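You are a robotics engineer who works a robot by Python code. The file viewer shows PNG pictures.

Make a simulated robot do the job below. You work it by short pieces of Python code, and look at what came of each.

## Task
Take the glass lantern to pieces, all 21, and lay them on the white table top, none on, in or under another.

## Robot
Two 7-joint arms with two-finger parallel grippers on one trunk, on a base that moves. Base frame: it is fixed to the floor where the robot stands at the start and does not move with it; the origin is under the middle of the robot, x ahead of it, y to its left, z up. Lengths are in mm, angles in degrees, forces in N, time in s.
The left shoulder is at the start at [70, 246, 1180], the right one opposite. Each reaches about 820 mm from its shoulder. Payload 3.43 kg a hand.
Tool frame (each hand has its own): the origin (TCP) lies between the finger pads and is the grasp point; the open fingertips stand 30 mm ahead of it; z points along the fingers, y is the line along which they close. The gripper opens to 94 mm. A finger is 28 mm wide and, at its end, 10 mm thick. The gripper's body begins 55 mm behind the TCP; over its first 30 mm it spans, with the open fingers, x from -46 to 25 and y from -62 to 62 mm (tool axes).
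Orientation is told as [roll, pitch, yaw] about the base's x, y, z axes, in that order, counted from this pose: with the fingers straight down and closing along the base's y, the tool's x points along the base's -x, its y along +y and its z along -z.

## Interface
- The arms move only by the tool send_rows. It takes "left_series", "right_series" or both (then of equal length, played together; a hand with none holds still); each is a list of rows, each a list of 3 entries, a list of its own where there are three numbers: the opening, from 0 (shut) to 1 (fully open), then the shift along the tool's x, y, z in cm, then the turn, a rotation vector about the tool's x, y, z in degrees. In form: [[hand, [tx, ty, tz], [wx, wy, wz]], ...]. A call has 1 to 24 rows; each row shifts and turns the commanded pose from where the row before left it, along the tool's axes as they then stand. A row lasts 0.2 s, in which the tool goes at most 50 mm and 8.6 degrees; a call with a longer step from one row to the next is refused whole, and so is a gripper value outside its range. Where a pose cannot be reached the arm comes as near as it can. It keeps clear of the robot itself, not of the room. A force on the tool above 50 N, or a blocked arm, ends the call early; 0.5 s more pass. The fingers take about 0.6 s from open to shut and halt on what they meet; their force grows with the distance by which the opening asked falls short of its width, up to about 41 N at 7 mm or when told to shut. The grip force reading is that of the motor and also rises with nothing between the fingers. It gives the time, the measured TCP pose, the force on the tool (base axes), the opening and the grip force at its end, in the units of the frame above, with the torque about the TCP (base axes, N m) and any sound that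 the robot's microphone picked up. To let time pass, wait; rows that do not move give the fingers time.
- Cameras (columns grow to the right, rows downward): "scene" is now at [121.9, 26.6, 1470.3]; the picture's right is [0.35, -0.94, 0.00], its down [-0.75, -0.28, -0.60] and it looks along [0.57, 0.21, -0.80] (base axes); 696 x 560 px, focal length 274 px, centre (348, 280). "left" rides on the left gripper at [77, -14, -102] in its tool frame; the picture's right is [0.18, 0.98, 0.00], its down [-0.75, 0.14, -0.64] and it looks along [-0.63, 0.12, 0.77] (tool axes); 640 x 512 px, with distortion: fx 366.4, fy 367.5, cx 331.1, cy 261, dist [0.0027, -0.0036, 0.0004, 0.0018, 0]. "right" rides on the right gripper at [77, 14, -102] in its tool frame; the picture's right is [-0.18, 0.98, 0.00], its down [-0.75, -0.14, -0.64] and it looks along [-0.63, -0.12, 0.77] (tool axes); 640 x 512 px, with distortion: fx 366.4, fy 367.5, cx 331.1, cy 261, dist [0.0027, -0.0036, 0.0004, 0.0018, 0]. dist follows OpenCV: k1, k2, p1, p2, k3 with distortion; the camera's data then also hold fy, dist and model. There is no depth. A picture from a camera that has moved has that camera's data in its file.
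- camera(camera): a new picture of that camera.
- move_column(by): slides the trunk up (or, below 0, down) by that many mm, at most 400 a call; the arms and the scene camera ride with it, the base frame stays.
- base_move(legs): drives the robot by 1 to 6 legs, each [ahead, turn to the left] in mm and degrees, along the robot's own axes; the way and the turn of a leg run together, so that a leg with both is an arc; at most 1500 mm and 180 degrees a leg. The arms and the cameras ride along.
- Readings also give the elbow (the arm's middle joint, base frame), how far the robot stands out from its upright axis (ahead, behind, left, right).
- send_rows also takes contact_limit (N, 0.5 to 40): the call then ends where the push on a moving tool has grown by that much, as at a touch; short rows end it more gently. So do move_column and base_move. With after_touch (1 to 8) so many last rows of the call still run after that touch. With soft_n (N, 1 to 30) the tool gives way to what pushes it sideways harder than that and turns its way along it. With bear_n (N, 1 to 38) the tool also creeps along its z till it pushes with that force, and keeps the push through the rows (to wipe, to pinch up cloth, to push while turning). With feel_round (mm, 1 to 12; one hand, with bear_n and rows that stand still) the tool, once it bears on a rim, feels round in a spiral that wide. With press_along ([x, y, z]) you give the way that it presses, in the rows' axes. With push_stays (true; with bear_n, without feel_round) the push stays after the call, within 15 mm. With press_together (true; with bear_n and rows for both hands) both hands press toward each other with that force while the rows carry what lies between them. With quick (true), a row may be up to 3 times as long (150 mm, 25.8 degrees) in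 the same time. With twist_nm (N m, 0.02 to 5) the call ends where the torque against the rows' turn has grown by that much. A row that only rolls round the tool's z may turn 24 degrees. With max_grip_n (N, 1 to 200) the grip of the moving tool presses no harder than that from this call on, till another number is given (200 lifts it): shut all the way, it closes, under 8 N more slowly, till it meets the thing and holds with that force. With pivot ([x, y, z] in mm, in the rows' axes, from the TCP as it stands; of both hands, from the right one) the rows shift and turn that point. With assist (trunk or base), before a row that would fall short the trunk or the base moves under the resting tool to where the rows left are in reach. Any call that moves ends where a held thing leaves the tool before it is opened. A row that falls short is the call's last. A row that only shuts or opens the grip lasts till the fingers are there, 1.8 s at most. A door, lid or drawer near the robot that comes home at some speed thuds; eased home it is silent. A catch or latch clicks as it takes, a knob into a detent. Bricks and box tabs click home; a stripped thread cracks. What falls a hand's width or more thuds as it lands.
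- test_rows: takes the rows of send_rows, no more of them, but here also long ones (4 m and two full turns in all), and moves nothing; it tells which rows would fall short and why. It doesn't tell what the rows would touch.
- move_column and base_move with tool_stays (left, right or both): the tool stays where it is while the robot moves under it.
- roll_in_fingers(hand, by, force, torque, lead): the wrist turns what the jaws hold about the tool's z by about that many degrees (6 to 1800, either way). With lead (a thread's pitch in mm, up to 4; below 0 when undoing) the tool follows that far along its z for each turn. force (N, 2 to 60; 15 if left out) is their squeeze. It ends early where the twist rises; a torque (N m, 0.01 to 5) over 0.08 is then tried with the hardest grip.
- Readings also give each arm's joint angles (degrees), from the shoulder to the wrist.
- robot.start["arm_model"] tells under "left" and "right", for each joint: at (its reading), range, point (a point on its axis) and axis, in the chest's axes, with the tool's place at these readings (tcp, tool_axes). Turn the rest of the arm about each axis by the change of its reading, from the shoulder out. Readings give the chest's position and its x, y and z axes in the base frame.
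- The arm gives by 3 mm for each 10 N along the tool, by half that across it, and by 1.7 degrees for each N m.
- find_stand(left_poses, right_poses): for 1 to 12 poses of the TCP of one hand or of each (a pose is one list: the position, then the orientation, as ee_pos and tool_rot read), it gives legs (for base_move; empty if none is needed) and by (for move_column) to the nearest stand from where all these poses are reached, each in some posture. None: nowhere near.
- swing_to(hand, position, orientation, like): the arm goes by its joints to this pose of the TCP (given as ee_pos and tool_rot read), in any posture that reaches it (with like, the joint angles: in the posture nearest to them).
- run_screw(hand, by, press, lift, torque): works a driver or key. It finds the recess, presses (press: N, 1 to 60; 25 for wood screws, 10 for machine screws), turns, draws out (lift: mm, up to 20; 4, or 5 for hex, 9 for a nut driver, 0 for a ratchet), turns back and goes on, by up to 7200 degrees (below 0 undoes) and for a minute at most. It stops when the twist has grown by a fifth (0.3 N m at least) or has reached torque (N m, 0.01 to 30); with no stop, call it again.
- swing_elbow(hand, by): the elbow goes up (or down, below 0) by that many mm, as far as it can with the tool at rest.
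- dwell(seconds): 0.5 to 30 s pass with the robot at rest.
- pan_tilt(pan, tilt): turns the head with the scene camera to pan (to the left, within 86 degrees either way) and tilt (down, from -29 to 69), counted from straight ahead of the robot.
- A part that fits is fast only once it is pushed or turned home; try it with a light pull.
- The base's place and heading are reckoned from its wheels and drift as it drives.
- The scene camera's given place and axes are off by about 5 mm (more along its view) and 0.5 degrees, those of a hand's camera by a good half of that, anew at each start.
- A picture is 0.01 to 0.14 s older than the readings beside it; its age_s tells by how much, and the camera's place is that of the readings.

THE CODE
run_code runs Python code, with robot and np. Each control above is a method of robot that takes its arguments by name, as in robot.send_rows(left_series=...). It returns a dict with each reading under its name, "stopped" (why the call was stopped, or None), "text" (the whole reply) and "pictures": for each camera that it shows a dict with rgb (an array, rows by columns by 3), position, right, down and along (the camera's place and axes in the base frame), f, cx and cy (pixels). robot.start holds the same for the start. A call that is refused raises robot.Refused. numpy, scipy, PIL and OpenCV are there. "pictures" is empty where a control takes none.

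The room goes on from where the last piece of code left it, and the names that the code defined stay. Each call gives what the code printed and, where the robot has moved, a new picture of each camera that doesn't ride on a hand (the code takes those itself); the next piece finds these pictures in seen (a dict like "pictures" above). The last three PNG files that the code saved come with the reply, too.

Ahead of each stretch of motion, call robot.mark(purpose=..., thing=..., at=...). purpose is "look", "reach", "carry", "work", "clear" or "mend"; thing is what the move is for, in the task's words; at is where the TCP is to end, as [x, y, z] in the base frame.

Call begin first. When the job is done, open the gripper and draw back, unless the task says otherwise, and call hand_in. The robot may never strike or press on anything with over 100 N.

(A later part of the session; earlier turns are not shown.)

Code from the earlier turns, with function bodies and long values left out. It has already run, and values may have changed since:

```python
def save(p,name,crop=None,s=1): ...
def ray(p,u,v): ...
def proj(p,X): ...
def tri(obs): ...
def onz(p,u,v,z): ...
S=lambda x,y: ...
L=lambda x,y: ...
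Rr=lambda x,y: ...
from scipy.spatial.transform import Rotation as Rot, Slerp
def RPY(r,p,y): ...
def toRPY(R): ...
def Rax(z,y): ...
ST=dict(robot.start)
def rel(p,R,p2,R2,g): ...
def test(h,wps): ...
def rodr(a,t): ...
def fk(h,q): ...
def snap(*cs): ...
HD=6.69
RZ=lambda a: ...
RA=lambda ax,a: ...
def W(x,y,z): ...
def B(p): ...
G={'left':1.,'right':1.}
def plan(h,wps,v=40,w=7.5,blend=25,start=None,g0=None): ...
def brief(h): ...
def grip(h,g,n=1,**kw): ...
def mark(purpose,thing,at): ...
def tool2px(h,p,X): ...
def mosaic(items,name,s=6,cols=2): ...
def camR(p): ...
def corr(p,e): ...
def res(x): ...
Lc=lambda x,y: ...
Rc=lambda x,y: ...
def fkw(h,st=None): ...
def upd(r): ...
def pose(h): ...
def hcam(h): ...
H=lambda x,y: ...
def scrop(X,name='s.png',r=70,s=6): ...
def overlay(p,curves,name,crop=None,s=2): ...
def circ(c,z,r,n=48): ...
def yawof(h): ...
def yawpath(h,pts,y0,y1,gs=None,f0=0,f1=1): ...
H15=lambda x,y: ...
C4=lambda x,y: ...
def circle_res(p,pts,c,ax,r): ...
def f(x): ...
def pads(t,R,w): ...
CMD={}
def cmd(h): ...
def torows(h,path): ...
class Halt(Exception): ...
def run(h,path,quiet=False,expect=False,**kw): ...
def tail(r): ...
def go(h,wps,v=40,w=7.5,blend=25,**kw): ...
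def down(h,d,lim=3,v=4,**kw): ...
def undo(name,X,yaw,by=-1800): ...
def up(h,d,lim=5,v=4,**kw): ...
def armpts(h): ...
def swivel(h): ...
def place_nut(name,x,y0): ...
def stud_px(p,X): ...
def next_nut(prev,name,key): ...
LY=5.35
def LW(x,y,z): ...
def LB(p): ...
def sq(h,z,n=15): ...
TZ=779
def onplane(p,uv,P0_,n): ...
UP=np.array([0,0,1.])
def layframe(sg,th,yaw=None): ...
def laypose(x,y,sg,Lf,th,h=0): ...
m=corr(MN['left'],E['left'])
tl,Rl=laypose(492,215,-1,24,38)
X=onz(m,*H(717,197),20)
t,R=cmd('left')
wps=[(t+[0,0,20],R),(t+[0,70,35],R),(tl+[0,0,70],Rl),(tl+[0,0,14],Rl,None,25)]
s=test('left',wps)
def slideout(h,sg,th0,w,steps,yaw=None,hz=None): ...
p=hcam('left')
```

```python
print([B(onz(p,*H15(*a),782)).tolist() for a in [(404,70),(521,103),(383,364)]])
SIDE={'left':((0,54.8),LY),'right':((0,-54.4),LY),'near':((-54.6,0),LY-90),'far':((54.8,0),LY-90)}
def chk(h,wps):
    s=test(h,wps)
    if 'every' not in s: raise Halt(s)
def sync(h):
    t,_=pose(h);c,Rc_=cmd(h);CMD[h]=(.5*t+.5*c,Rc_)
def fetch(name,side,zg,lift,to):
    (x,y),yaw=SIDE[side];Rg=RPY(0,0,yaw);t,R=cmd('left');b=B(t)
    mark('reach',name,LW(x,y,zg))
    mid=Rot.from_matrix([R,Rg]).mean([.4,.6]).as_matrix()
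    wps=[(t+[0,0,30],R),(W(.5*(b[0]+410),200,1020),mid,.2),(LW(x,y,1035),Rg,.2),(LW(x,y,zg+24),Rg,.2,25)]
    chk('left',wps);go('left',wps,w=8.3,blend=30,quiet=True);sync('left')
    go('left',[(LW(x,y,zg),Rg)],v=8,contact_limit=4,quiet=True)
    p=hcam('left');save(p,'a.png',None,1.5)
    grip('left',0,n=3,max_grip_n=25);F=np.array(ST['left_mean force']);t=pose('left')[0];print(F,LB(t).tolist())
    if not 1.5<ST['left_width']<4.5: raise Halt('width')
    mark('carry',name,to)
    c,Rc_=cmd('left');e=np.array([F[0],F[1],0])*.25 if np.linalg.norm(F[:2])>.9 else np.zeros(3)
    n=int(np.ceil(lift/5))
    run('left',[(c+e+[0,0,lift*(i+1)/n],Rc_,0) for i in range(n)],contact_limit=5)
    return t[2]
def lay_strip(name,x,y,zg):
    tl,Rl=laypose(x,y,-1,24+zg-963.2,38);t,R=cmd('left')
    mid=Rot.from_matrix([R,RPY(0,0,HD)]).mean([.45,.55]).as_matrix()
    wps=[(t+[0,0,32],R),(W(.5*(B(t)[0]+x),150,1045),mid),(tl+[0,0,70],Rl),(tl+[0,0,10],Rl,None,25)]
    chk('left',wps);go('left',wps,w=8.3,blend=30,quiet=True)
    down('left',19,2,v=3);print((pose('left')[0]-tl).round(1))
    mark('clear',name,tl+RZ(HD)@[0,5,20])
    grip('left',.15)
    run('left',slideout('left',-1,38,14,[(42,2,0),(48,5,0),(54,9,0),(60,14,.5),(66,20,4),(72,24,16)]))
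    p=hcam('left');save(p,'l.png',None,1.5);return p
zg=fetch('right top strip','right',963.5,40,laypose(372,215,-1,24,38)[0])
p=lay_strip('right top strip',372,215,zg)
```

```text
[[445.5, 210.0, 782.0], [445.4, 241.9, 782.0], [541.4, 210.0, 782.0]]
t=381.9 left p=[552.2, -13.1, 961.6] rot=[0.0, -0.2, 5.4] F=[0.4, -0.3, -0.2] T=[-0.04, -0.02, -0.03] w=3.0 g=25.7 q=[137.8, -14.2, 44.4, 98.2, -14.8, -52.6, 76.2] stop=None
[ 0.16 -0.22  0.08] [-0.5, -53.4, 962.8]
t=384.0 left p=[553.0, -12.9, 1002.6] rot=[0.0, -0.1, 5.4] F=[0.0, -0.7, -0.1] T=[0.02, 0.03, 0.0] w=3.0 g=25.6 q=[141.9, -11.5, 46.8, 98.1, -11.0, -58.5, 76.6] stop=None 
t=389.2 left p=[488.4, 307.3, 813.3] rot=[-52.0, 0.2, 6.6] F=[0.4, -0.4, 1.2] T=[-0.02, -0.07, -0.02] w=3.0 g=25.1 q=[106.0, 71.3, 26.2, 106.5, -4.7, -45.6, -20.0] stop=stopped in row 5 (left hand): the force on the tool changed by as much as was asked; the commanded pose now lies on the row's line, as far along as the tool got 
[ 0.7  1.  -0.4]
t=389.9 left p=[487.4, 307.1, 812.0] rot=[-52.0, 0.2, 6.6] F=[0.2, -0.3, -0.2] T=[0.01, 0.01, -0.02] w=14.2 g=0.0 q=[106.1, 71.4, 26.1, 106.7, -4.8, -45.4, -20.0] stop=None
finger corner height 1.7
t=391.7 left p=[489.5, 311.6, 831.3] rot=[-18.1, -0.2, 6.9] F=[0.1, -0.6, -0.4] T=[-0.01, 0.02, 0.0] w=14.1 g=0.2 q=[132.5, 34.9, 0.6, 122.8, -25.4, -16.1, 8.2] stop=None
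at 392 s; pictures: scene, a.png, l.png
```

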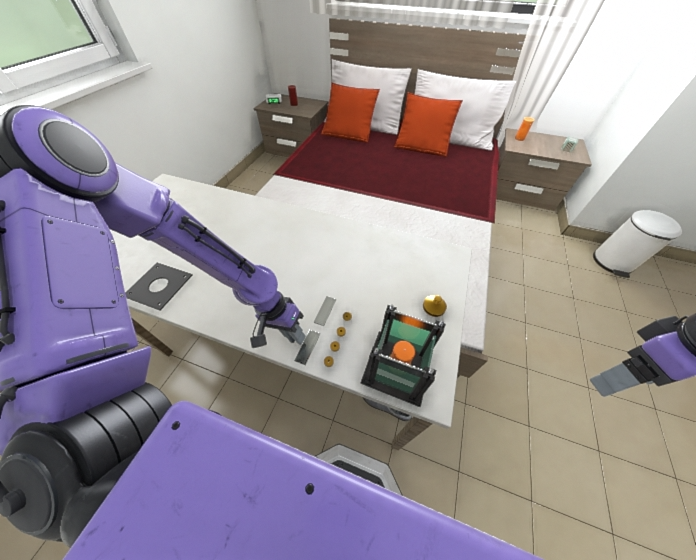

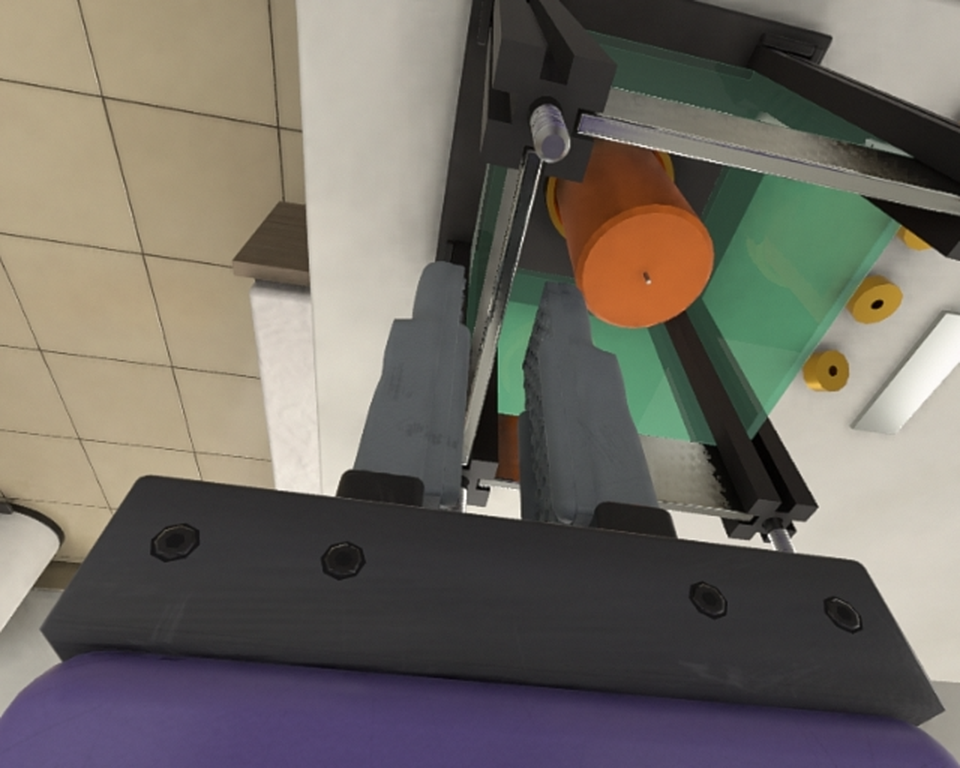

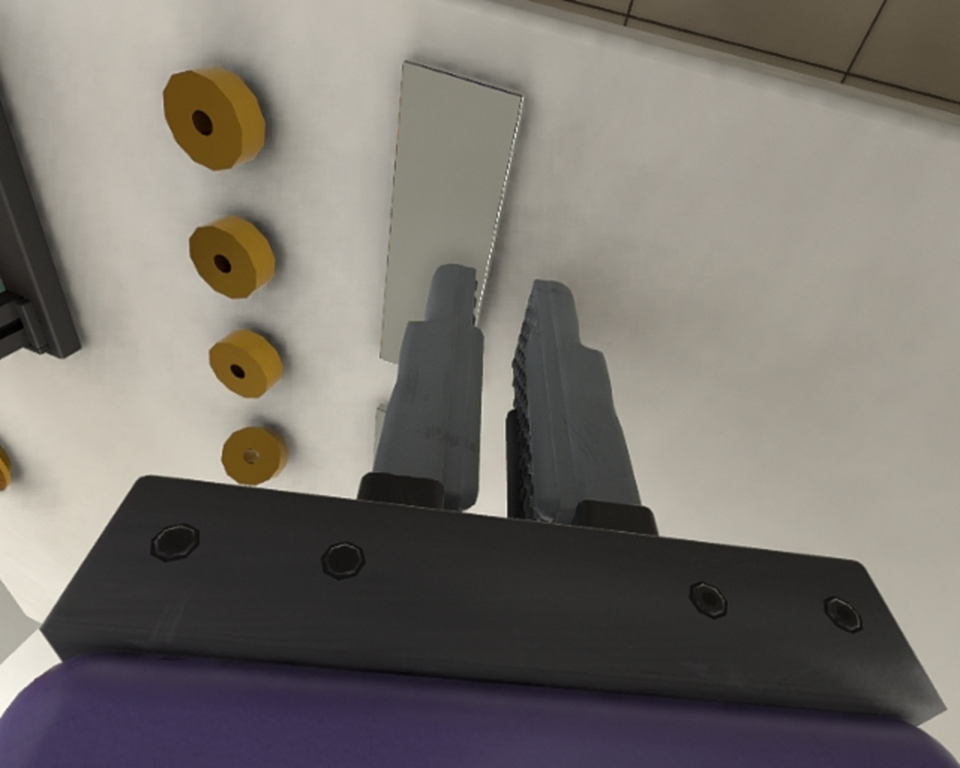

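```python
def lay_strip(name,x,y,zg):
    tl,Rl=laypose(x,y,-1,24+zg-963.2,38);t,R=cmd('left')
    mid=Rot.from_matrix([R,RPY(0,0,HD)]).mean([.45,.55]).as_matrix()
    wps=[(t+[0,0,48],R,None,25),(W(.5*(B(t)[0]+x),170,1055),mid),(tl+[0,0,70],Rl),(tl+[0,0,10],Rl,None,25)]
    chk('left',wps);go('left',wps,w=8.3,blend=20,quiet=True)
    down('left',19,2,v=3);print((pose('left')[0]-tl).round(1))
    mark('clear',name,tl+RZ(HD)@[0,5,20])
    grip('left',.15)
    run('left',slideout('left',-1,38,14,[(42,2,0),(48,5,0),(54,9,0),(60,14,.5),(66,20,4),(72,24,16)]))
    p=hcam('left');save(p,'l.png',None,1.5);return p
zg=fetch('far top strip','far',963.5,40,laypose(492,280,-1,24,38)[0])
p=lay_strip('far top strip',492,280,zg)
```

```text
t=398.4 left p=[601.7, 45.7, 966.1] rot=[0.1, 0.0, -84.7] F=[0.0, 0.1, 0.8] T=[-0.02, 0.01, 0.03] w=3.0 g=24.9 q=[130.2, -2.6, 43.2, 95.0, -24.4, -59.6, -14.7] stop=None
[ 0.33 -0.36  0.15] [54.6, -0.1, 964.8]
t=400.5 left p=[603.6, 44.9, 1003.2] rot=[0.1, 0.0, -84.7] F=[0.8, 0.1, -1.0] T=[0.02, 0.01, 0.0] w=3.0 g=25.0 q=[134.0, -0.9, 45.3, 94.8, -20.2, -64.9, -14.6] stop=None 
t=406.7 left p=[601.3, 387.3, 814.1] rot=[-52.1, -0.1, 6.4] F=[0.8, -0.2, 0.2] T=[-0.01, 0.04, 0.01] w=2.9 g=25.2 q=[96.2, 52.5, 31.0, 72.4, 22.7, -70.0, -21.0] stop=stopped in row 6 (left hand): the force on the tool changed by as much as was asked; the commanded pose now lies on the row's line, as far along as the tool got 
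[2.2 0.1 0. ]
t=407.2 left p=[600.3, 385.3, 813.1] rot=[-52.1, -0.1, 6.6] F=[-0.3, 0.7, -0.1] T=[0.02, -0.06, -0.02] w=14.2 g=0.5 q=[96.3, 52.5, 30.9, 72.7, 22.6, -69.6, -21.1] stop=None
finger corner height 3.0
t=409.0 left p=[599.7, 389.5, 832.1] rot=[-18.0, -0.3, 6.7] F=[0.0, 0.0, 0.2] T=[0.0, -0.02, 0.0] w=14.2 g=0.2 q=[121.9, 34.4, 6.0, 93.0, -1.5, -39.2, -5.4] stop=None
at 409 s; pictures: scene, a.png, l.png
```

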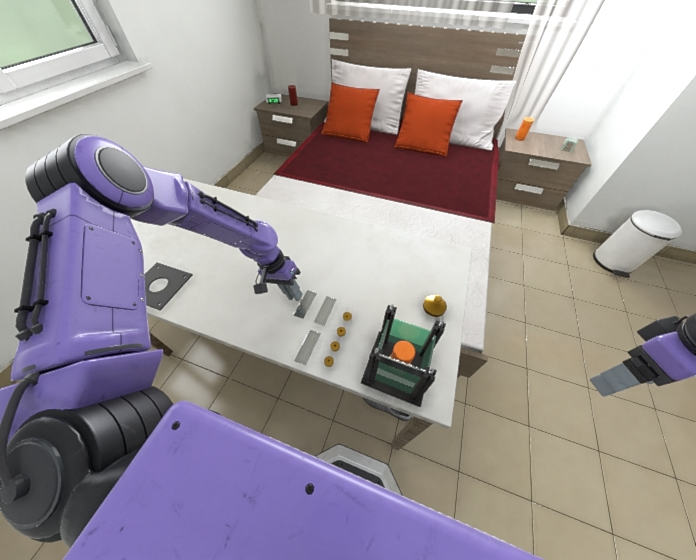

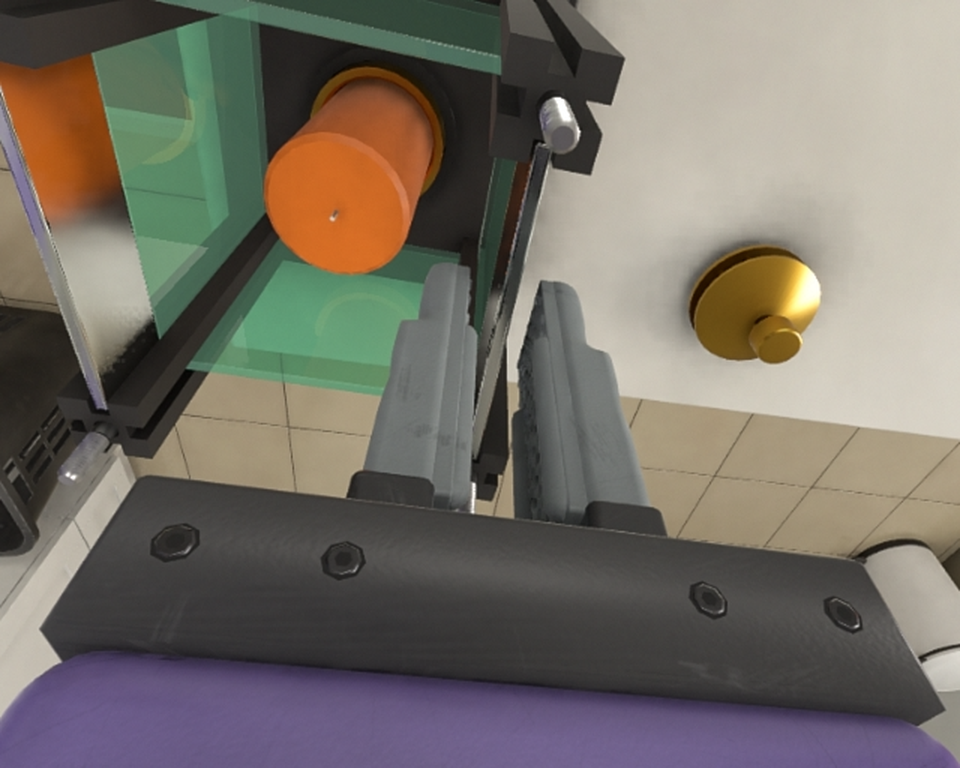

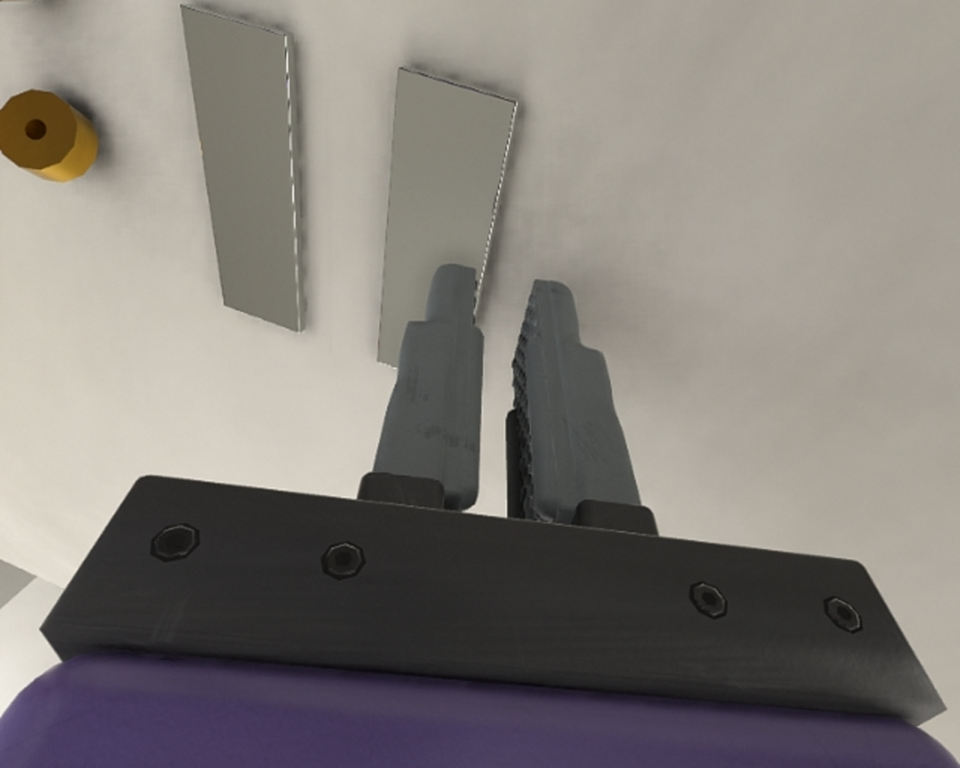

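```python
zg=fetch('near top strip','near',963.5,40,laypose(372,280,-1,24,38)[0])
p=lay_strip('near top strip',372,280,zg)
print([B(onz(p,*H15(*a),779)).tolist() for a in [(510,0),(958,120)]])
```

```text
t=415.9 left p=[492.9, 35.5, 964.1] rot=[-0.3, 0.0, -84.7] F=[-0.1, -0.3, 1.3] T=[-0.01, 0.01, 0.02] w=2.9 g=24.6 q=[147.2, -8.4, 44.2, 116.6, -16.9, -43.4, -14.9] stop=None
[0.01 0.04 0.04] [-54.7, -0.3, 964.2]
t=417.9 left p=[493.8, 35.6, 1003.5] rot=[-0.3, 0.0, -84.7] F=[-0.7, 0.0, -0.5] T=[-0.03, -0.07, 0.02] w=2.9 g=25.4 q=[151.1, -4.3, 46.6, 116.7, -13.1, -50.4, -14.3] stop=None 
t=424.1 left p=[479.2, 372.0, 814.0] rot=[-52.0, 0.0, 6.9] F=[0.6, -0.4, 0.2] T=[-0.01, -0.01, 0.03] w=3.0 g=24.6 q=[115.0, 74.2, 15.9, 99.7, 0.9, -56.9, -22.6] stop=stopped in row 6 (left hand): the force on the tool changed by as much as was asked; the commanded pose now lies on the row's line, as far along as the tool got 
[-0.4 -0.5  0.2]
t=424.6 left p=[479.0, 372.0, 813.9] rot=[-52.0, 0.0, 6.9] F=[0.3, -0.4, 0.3] T=[0.03, 0.01, 0.01] w=14.1 g=0.0 q=[114.9, 74.1, 15.9, 99.6, 1.0, -56.9, -22.7] stop=None
finger corner height 3.1
t=426.4 left p=[478.9, 376.9, 830.2] rot=[-17.9, -0.2, 6.4] F=[-0.8, 0.5, -0.3] T=[-0.03, -0.02, -0.01] w=14.1 g=0.1 q=[137.7, 43.4, -7.7, 119.1, -23.6, -23.5, -0.8] stop=None 
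[[304.6, 299.8, 779.0], [305.3, 400.0, 779.0]]
at 426 s; pictures: scene, a.png, l.png
```

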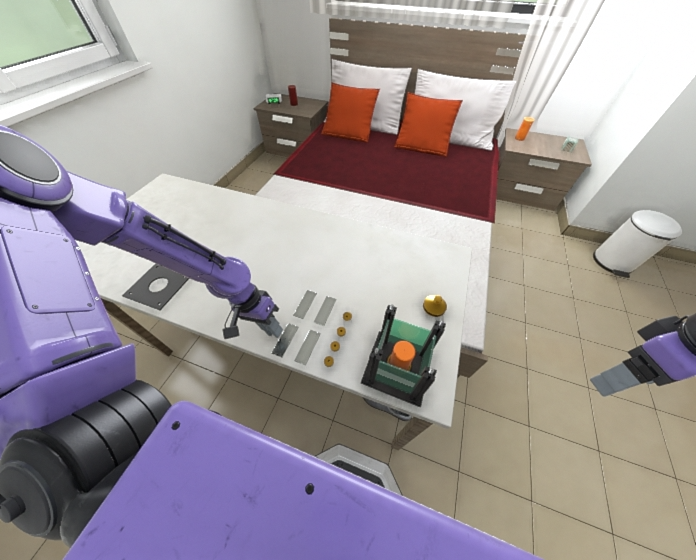

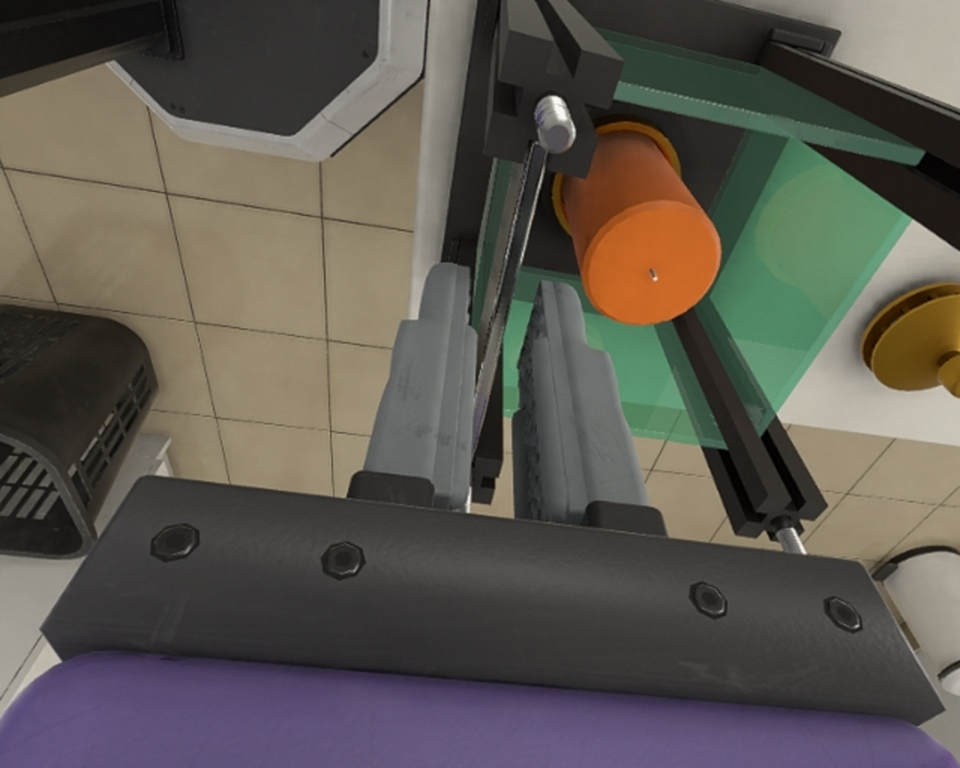

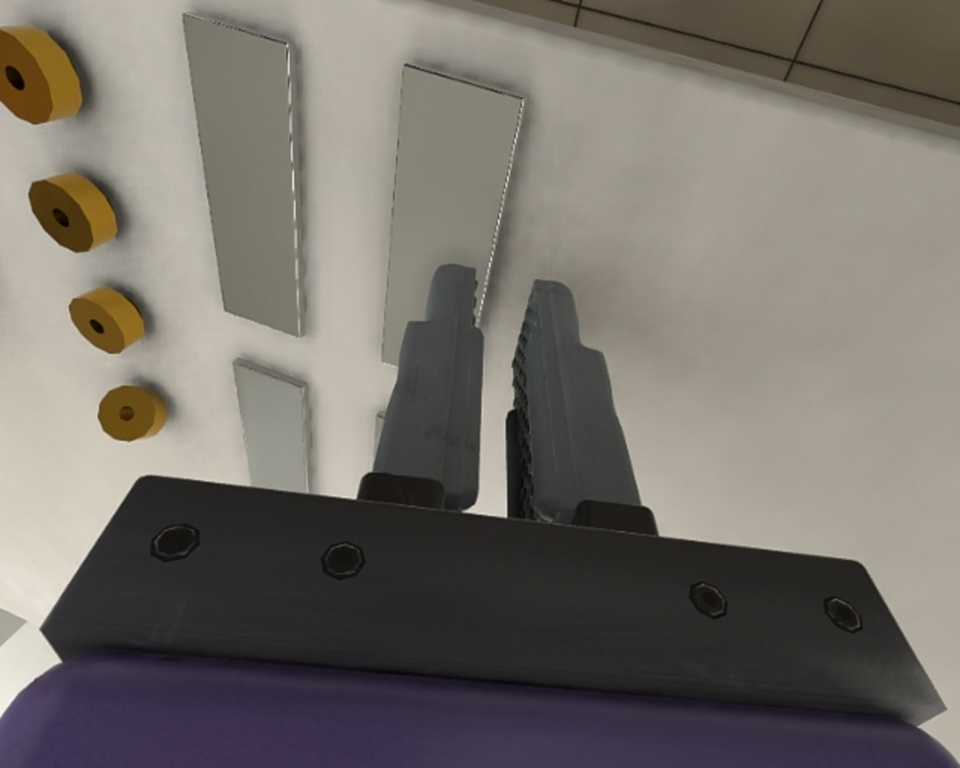

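```python
zg=fetch('left glass pane','left',926,160,laypose(492,642,1,105,24)[0])
p=hcam('left');save(p,'l.png',None,1.5)
scrop([550,60,960],r=80,s=6)
```

```text
t=433.0 left p=[543.1, 94.5, 925.8] rot=[0.0, 0.1, 5.6] F=[-0.2, 0.3, 0.6] T=[0.03, 0.01, -0.02] w=3.3 g=26.1 q=[145.0, -14.1, 28.5, 113.2, -2.0, -35.1, 48.5] stop=None
[-0.19  0.11  0.17] [-0.5, 54.3, 926.0]
t=440.3 left p=[543.8, 97.4, 1086.8] rot=[-0.1, 0.1, 5.6] F=[0.0, -0.1, -1.4] T=[0.02, 0.02, 0.01] w=3.6 g=25.5 q=[164.0, -2.5, 33.9, 111.5, 8.9, -63.4, 54.3] stop=None
at 440 s; pictures: scene, a.png, l.png, s.png
```

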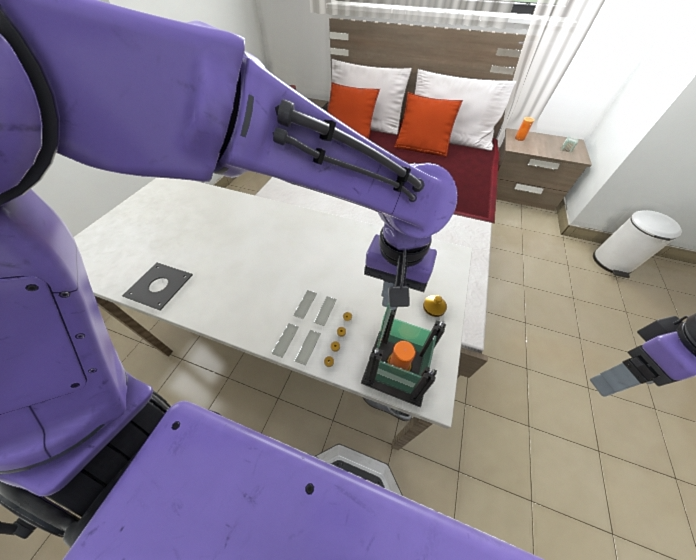

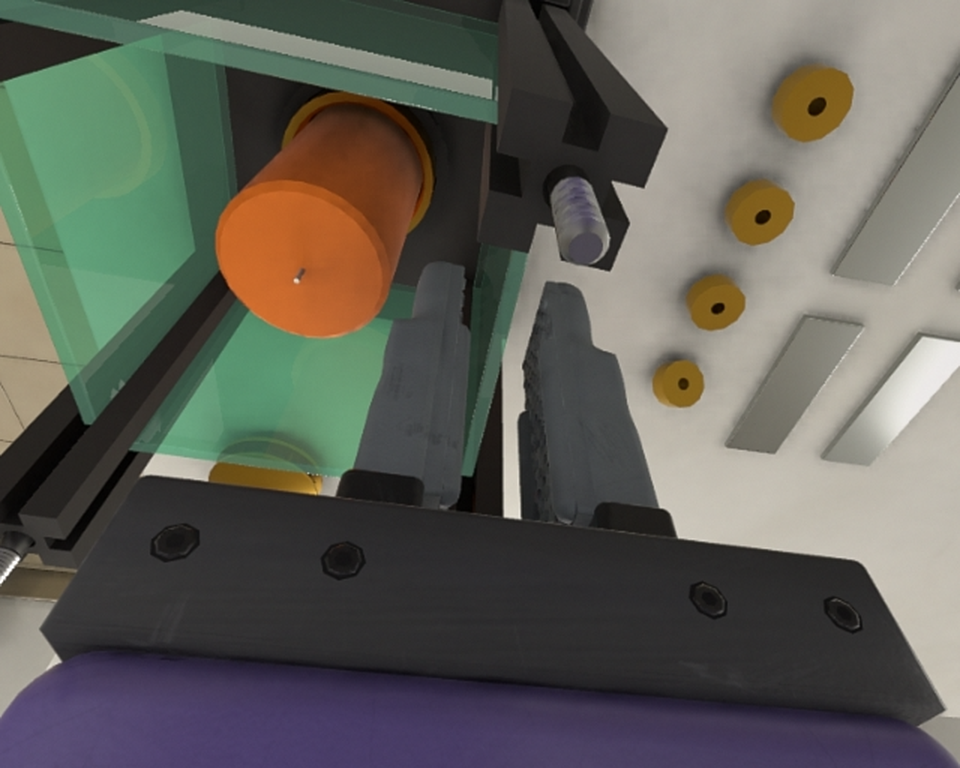

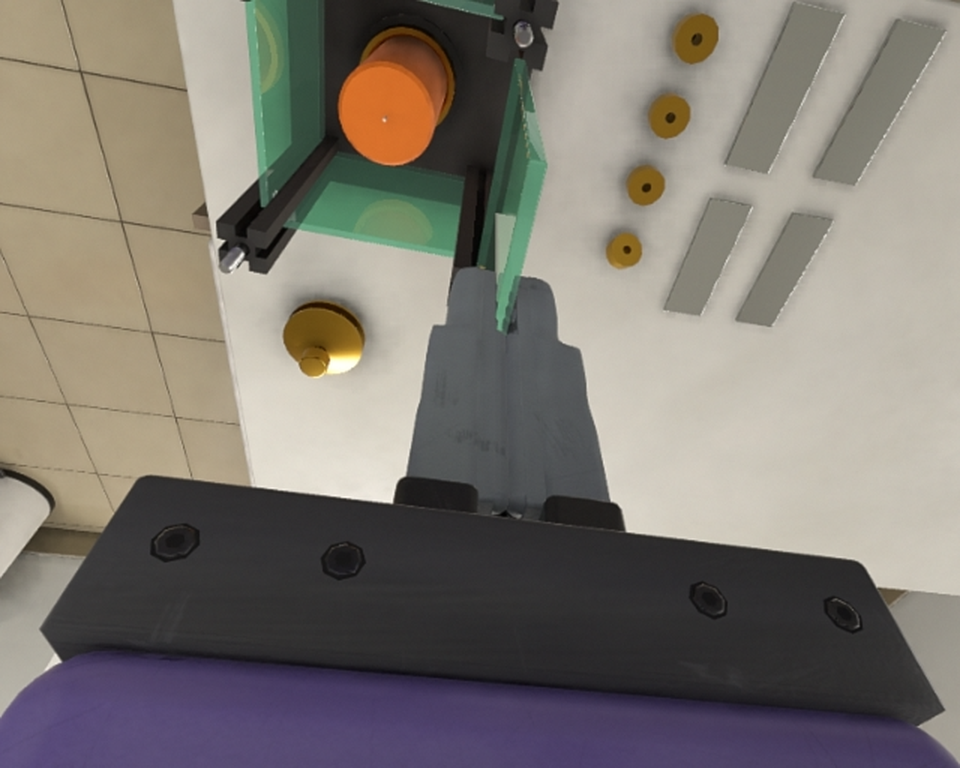

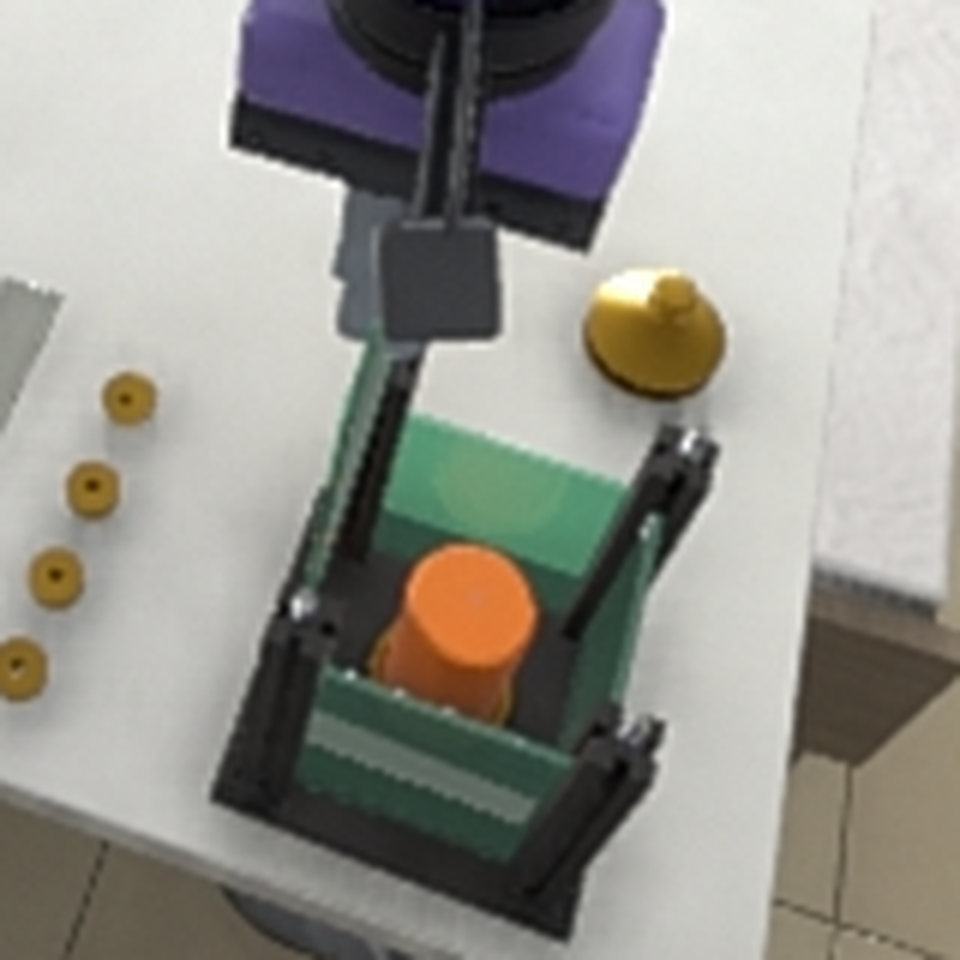

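```python
for a in [(537,160),(519,60)]: print(onplane(m,H15(*a),np.array([47.5,0,0]),np.array([1.,0,0])).round(1))
def carry_pane(x,y,zg):
    tl,Rl=laypose(x,y,1,105+zg-926,24);t,R=cmd('left')
    mid=Rot.from_matrix([R,layframe(1,70)[0]]).mean([.3,.7]).as_matrix()
    wps=[(t+[0,0,42],R,None,25),(W(.5*(B(t)[0]+x)+15,215,1120),mid),(tl+[0,0,70],Rl),(tl+[0,0,10],Rl,None,22)]
    chk('left',wps);go('left',wps,v=36,w=7.5,blend=20);print(swivel('left'),(pose('left')[0]-tl).round(1));return tl
tl=carry_pane(492,642,zg)
p=hcam('left');save(p,'l.png',None,1.5)
scrop(tl+[0,-40,30],r=100,s=5)
```

```text
[47.5 -0.9 11.9]
[ 47.5  -1.  119.5]
t=445.1 left p=[577.1, 582.5, 847.0] rot=[65.5, 0.0, 6.5] F=[-0.3, 0.2, -1.9] T=[-0.1, 0.02, -0.02] w=3.6 g=25.2 q=[104.9, 3.5, -12.7, 85.1, -65.9, -63.5, 84.1] stop=None 
(76.8, array([ 472.,  319., 1224.])) [ 0.9  0.7 12.4]
at 445 s; pictures: scene, l.png, s.png
```

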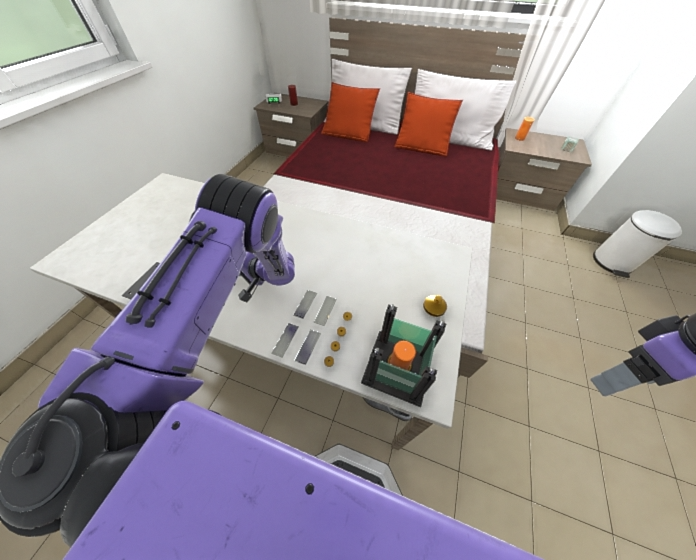

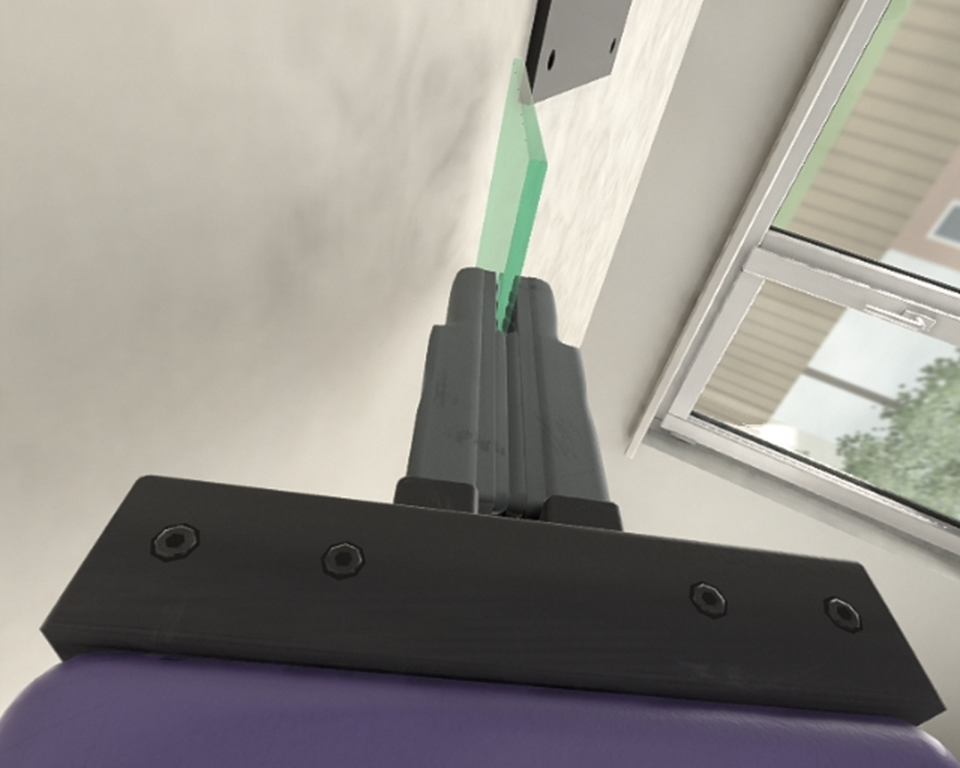

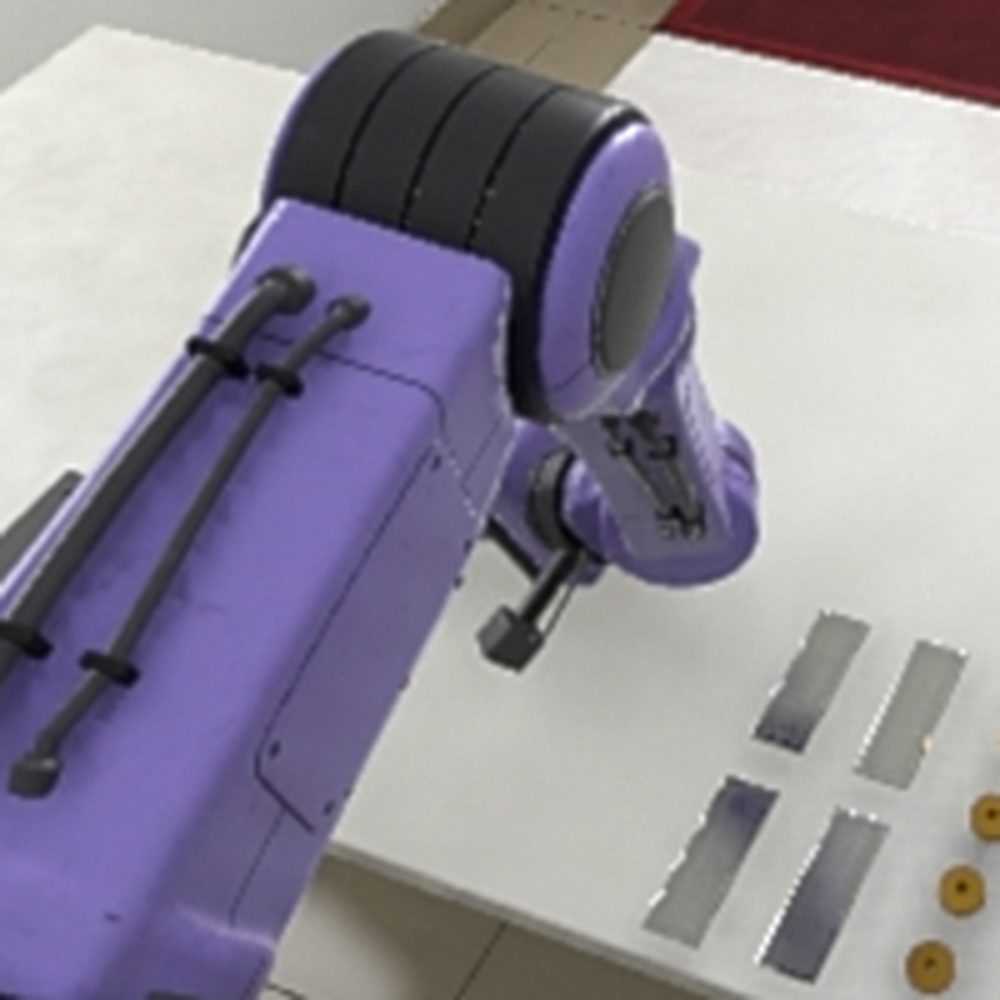

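```python
def ease_pane(tl):
    down('left',cmd('left')[0][2]-tl[2]+2.5,2,v=2);print((pose('left')[0]-tl).round(1))
    t,R=cmd('left');R_,d,n=layframe(1,24);C=t+30*R_[:,2]-n*(25+10);dz=C[2]-TZ-2.2;print('lower by',round(dz,1))
    assert 3<dz<16
    gs=[.14,.22,.3,.38,.46,.532,.532,.532]
    run('left',[(t-UP*dz*max(0,(i-2)/5),R_,g) for i,g in enumerate(gs)],contact_limit=6,expect=True)
ease_pane(tl)
p=hcam('left');save(p,'l.png',None,1.5)
```

```text
t=447.0 left p=[578.2, 583.4, 835.2] rot=[65.7, 0.1, 6.5] F=[0.4, 0.8, -1.6] T=[-0.1, -0.01, 0.0] w=3.6 g=25.5 q=[102.7, 3.4, -12.8, 83.0, -65.4, -63.5, 84.2] stop=stopped in row 7 (left hand): the force on the tool changed by as much as was asked; the commanded pose now lies on the row's line, as far along as the tool got 
[2.2 1.4 1. ]
lower by 10.9
t=449.3 left p=[576.2, 582.3, 825.1] rot=[65.8, 0.1, 6.9] F=[-0.7, -0.9, 0.0] T=[0.04, 0.06, 0.05] w=49.9 g=0.0 q=[100.6, 3.4, -12.6, 81.2, -64.5, -63.8, 84.3] stop=None
at 449 s; pictures: scene, l.png
```

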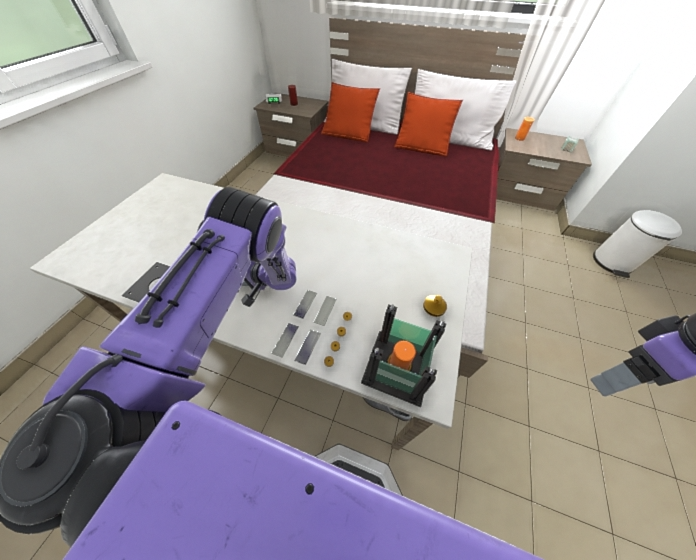

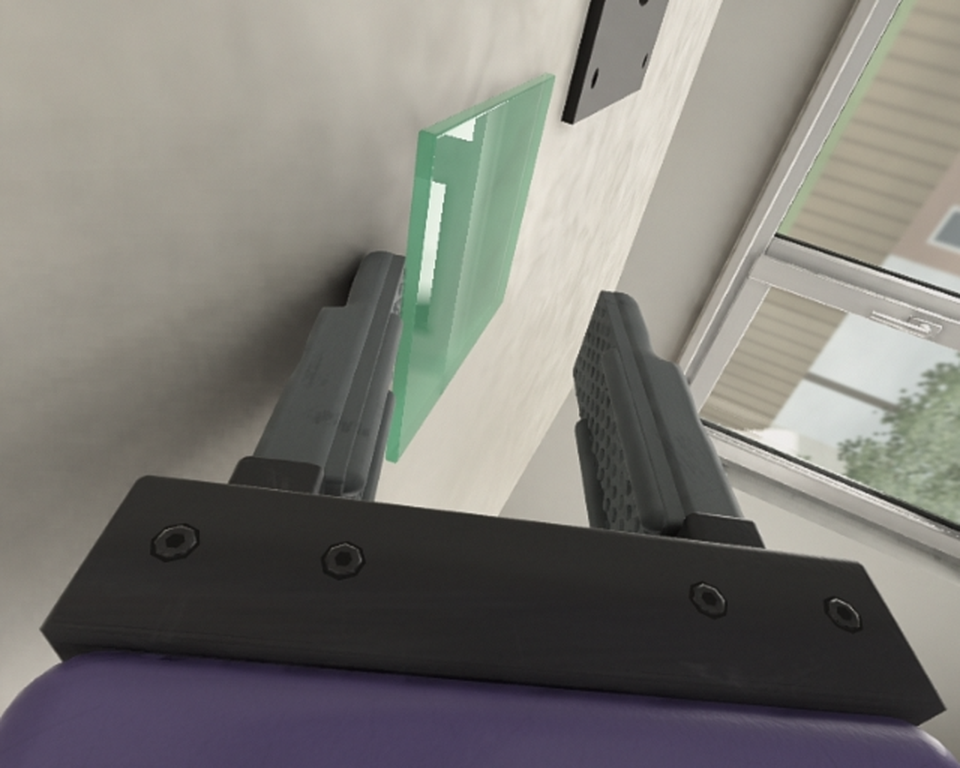

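```python
PS=[(28,1.5,0),(33,4,0),(38,7,0),(43,10.5,0),(48,14,0),(52,17,0),(56,20,0),(59,24,0),(62,29,1),(66,33,6),(70,35,16)]
def out_pane(name):
    path=slideout('left',1,24,50,PS);mark('clear',name,path[-1][0])
    print(robot.test_rows(left_series=torows('left',path))['text'])
    run('left',path)
    p=hcam('left');save(p,'l.png',None,1.5);return p
p=out_pane('left glass pane')
```

```text
finger corner height 2.1
every row is in reach
t=452.1 left p=[578.0, 581.4, 836.6] rot=[20.2, 0.1, 6.6] F=[-0.6, 1.1, -0.4] T=[0.04, -0.02, 0.0] w=49.8 g=0.1 q=[122.2, 38.6, 1.1, 86.2, -57.1, -46.2, 35.5] stop=None
at 452 s; pictures: scene, l.png
```

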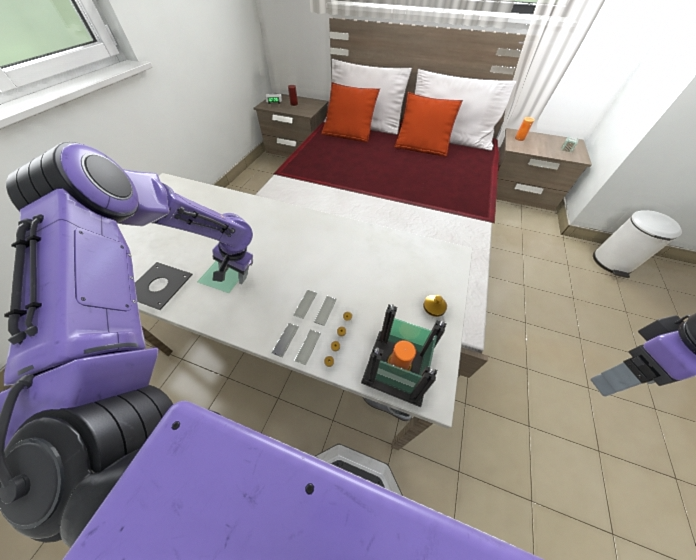

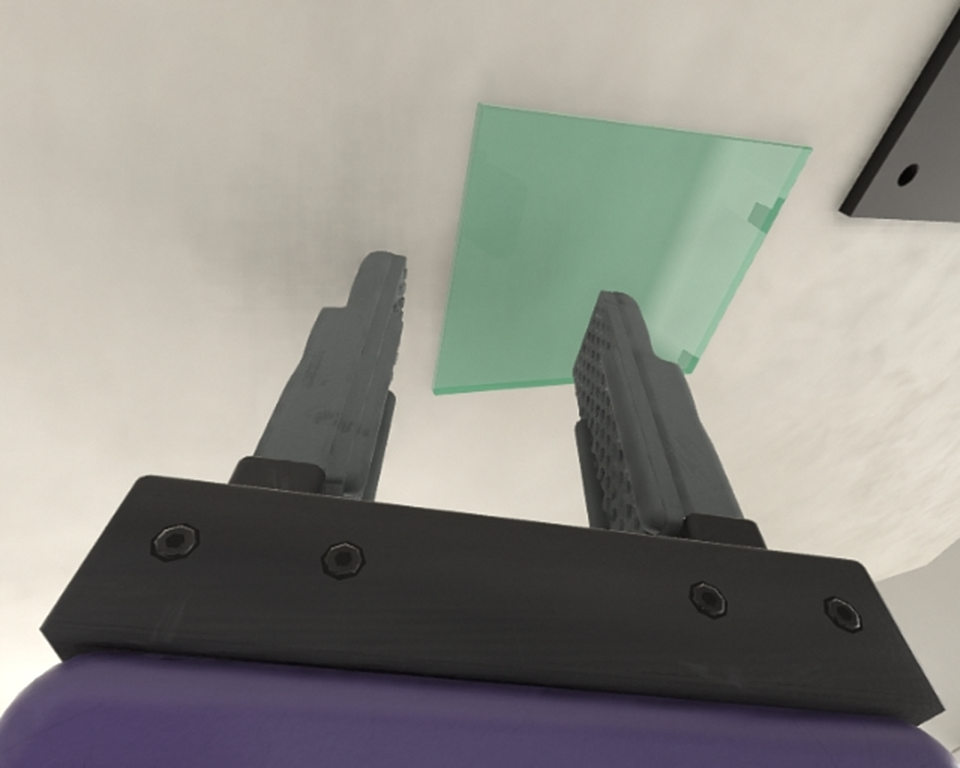

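```python
print([B(onz(p,*H15(*a),783)).tolist() for a in [(479,104),(812,149),(434,394),(692,373),(848,216),(958,45)]])
zg=fetch('right glass pane','right',926,160,laypose(372,642,1,105,24)[0])
tl=carry_pane(372,642,zg)
p=hcam('left');save(p,'l.png',None,1.5)
```

```text
[[447.3, 525.4, 783.0], [449.0, 644.0, 783.0], [542.9, 525.3, 783.0], [544.4, 643.4, 783.0], [470.9, 680.5, 783.0], [413.8, 682.6, 783.0]]
t=459.3 left p=[552.8, -12.6, 927.7] rot=[0.3, -0.1, 5.4] F=[-0.3, -0.2, 0.1] T=[0.01, 0.0, -0.04] w=3.1 g=25.4 q=[131.8, -14.9, 44.0, 97.0, -22.1, -50.6, 80.2] stop=None
[-0.33 -0.18  0.37] [-1.2, -54.3, 927.1]
t=466.6 left p=[552.9, -15.3, 1086.0] rot=[0.2, 0.0, 5.3] F=[-0.7, -0.2, -1.5] T=[-0.02, 0.01, 0.03] w=3.6 g=26.0 q=[145.7, -4.4, 54.2, 94.9, -7.4, -74.7, 83.1] stop=None 
t=472.0 left p=[456.0, 568.6, 843.7] rot=[65.7, 0.0, 6.7] F=[-0.1, -0.2, -0.9] T=[-0.05, 0.0, 0.0] w=3.6 g=25.2 q=[113.3, 36.2, 3.4, 110.6, -90.9, -96.7, 111.2] stop=None 
(68.3, array([ 396.,  457., 1243.])) [-1.8  2.2  8.2]
at 472 s; pictures: scene, a.png, l.png
```

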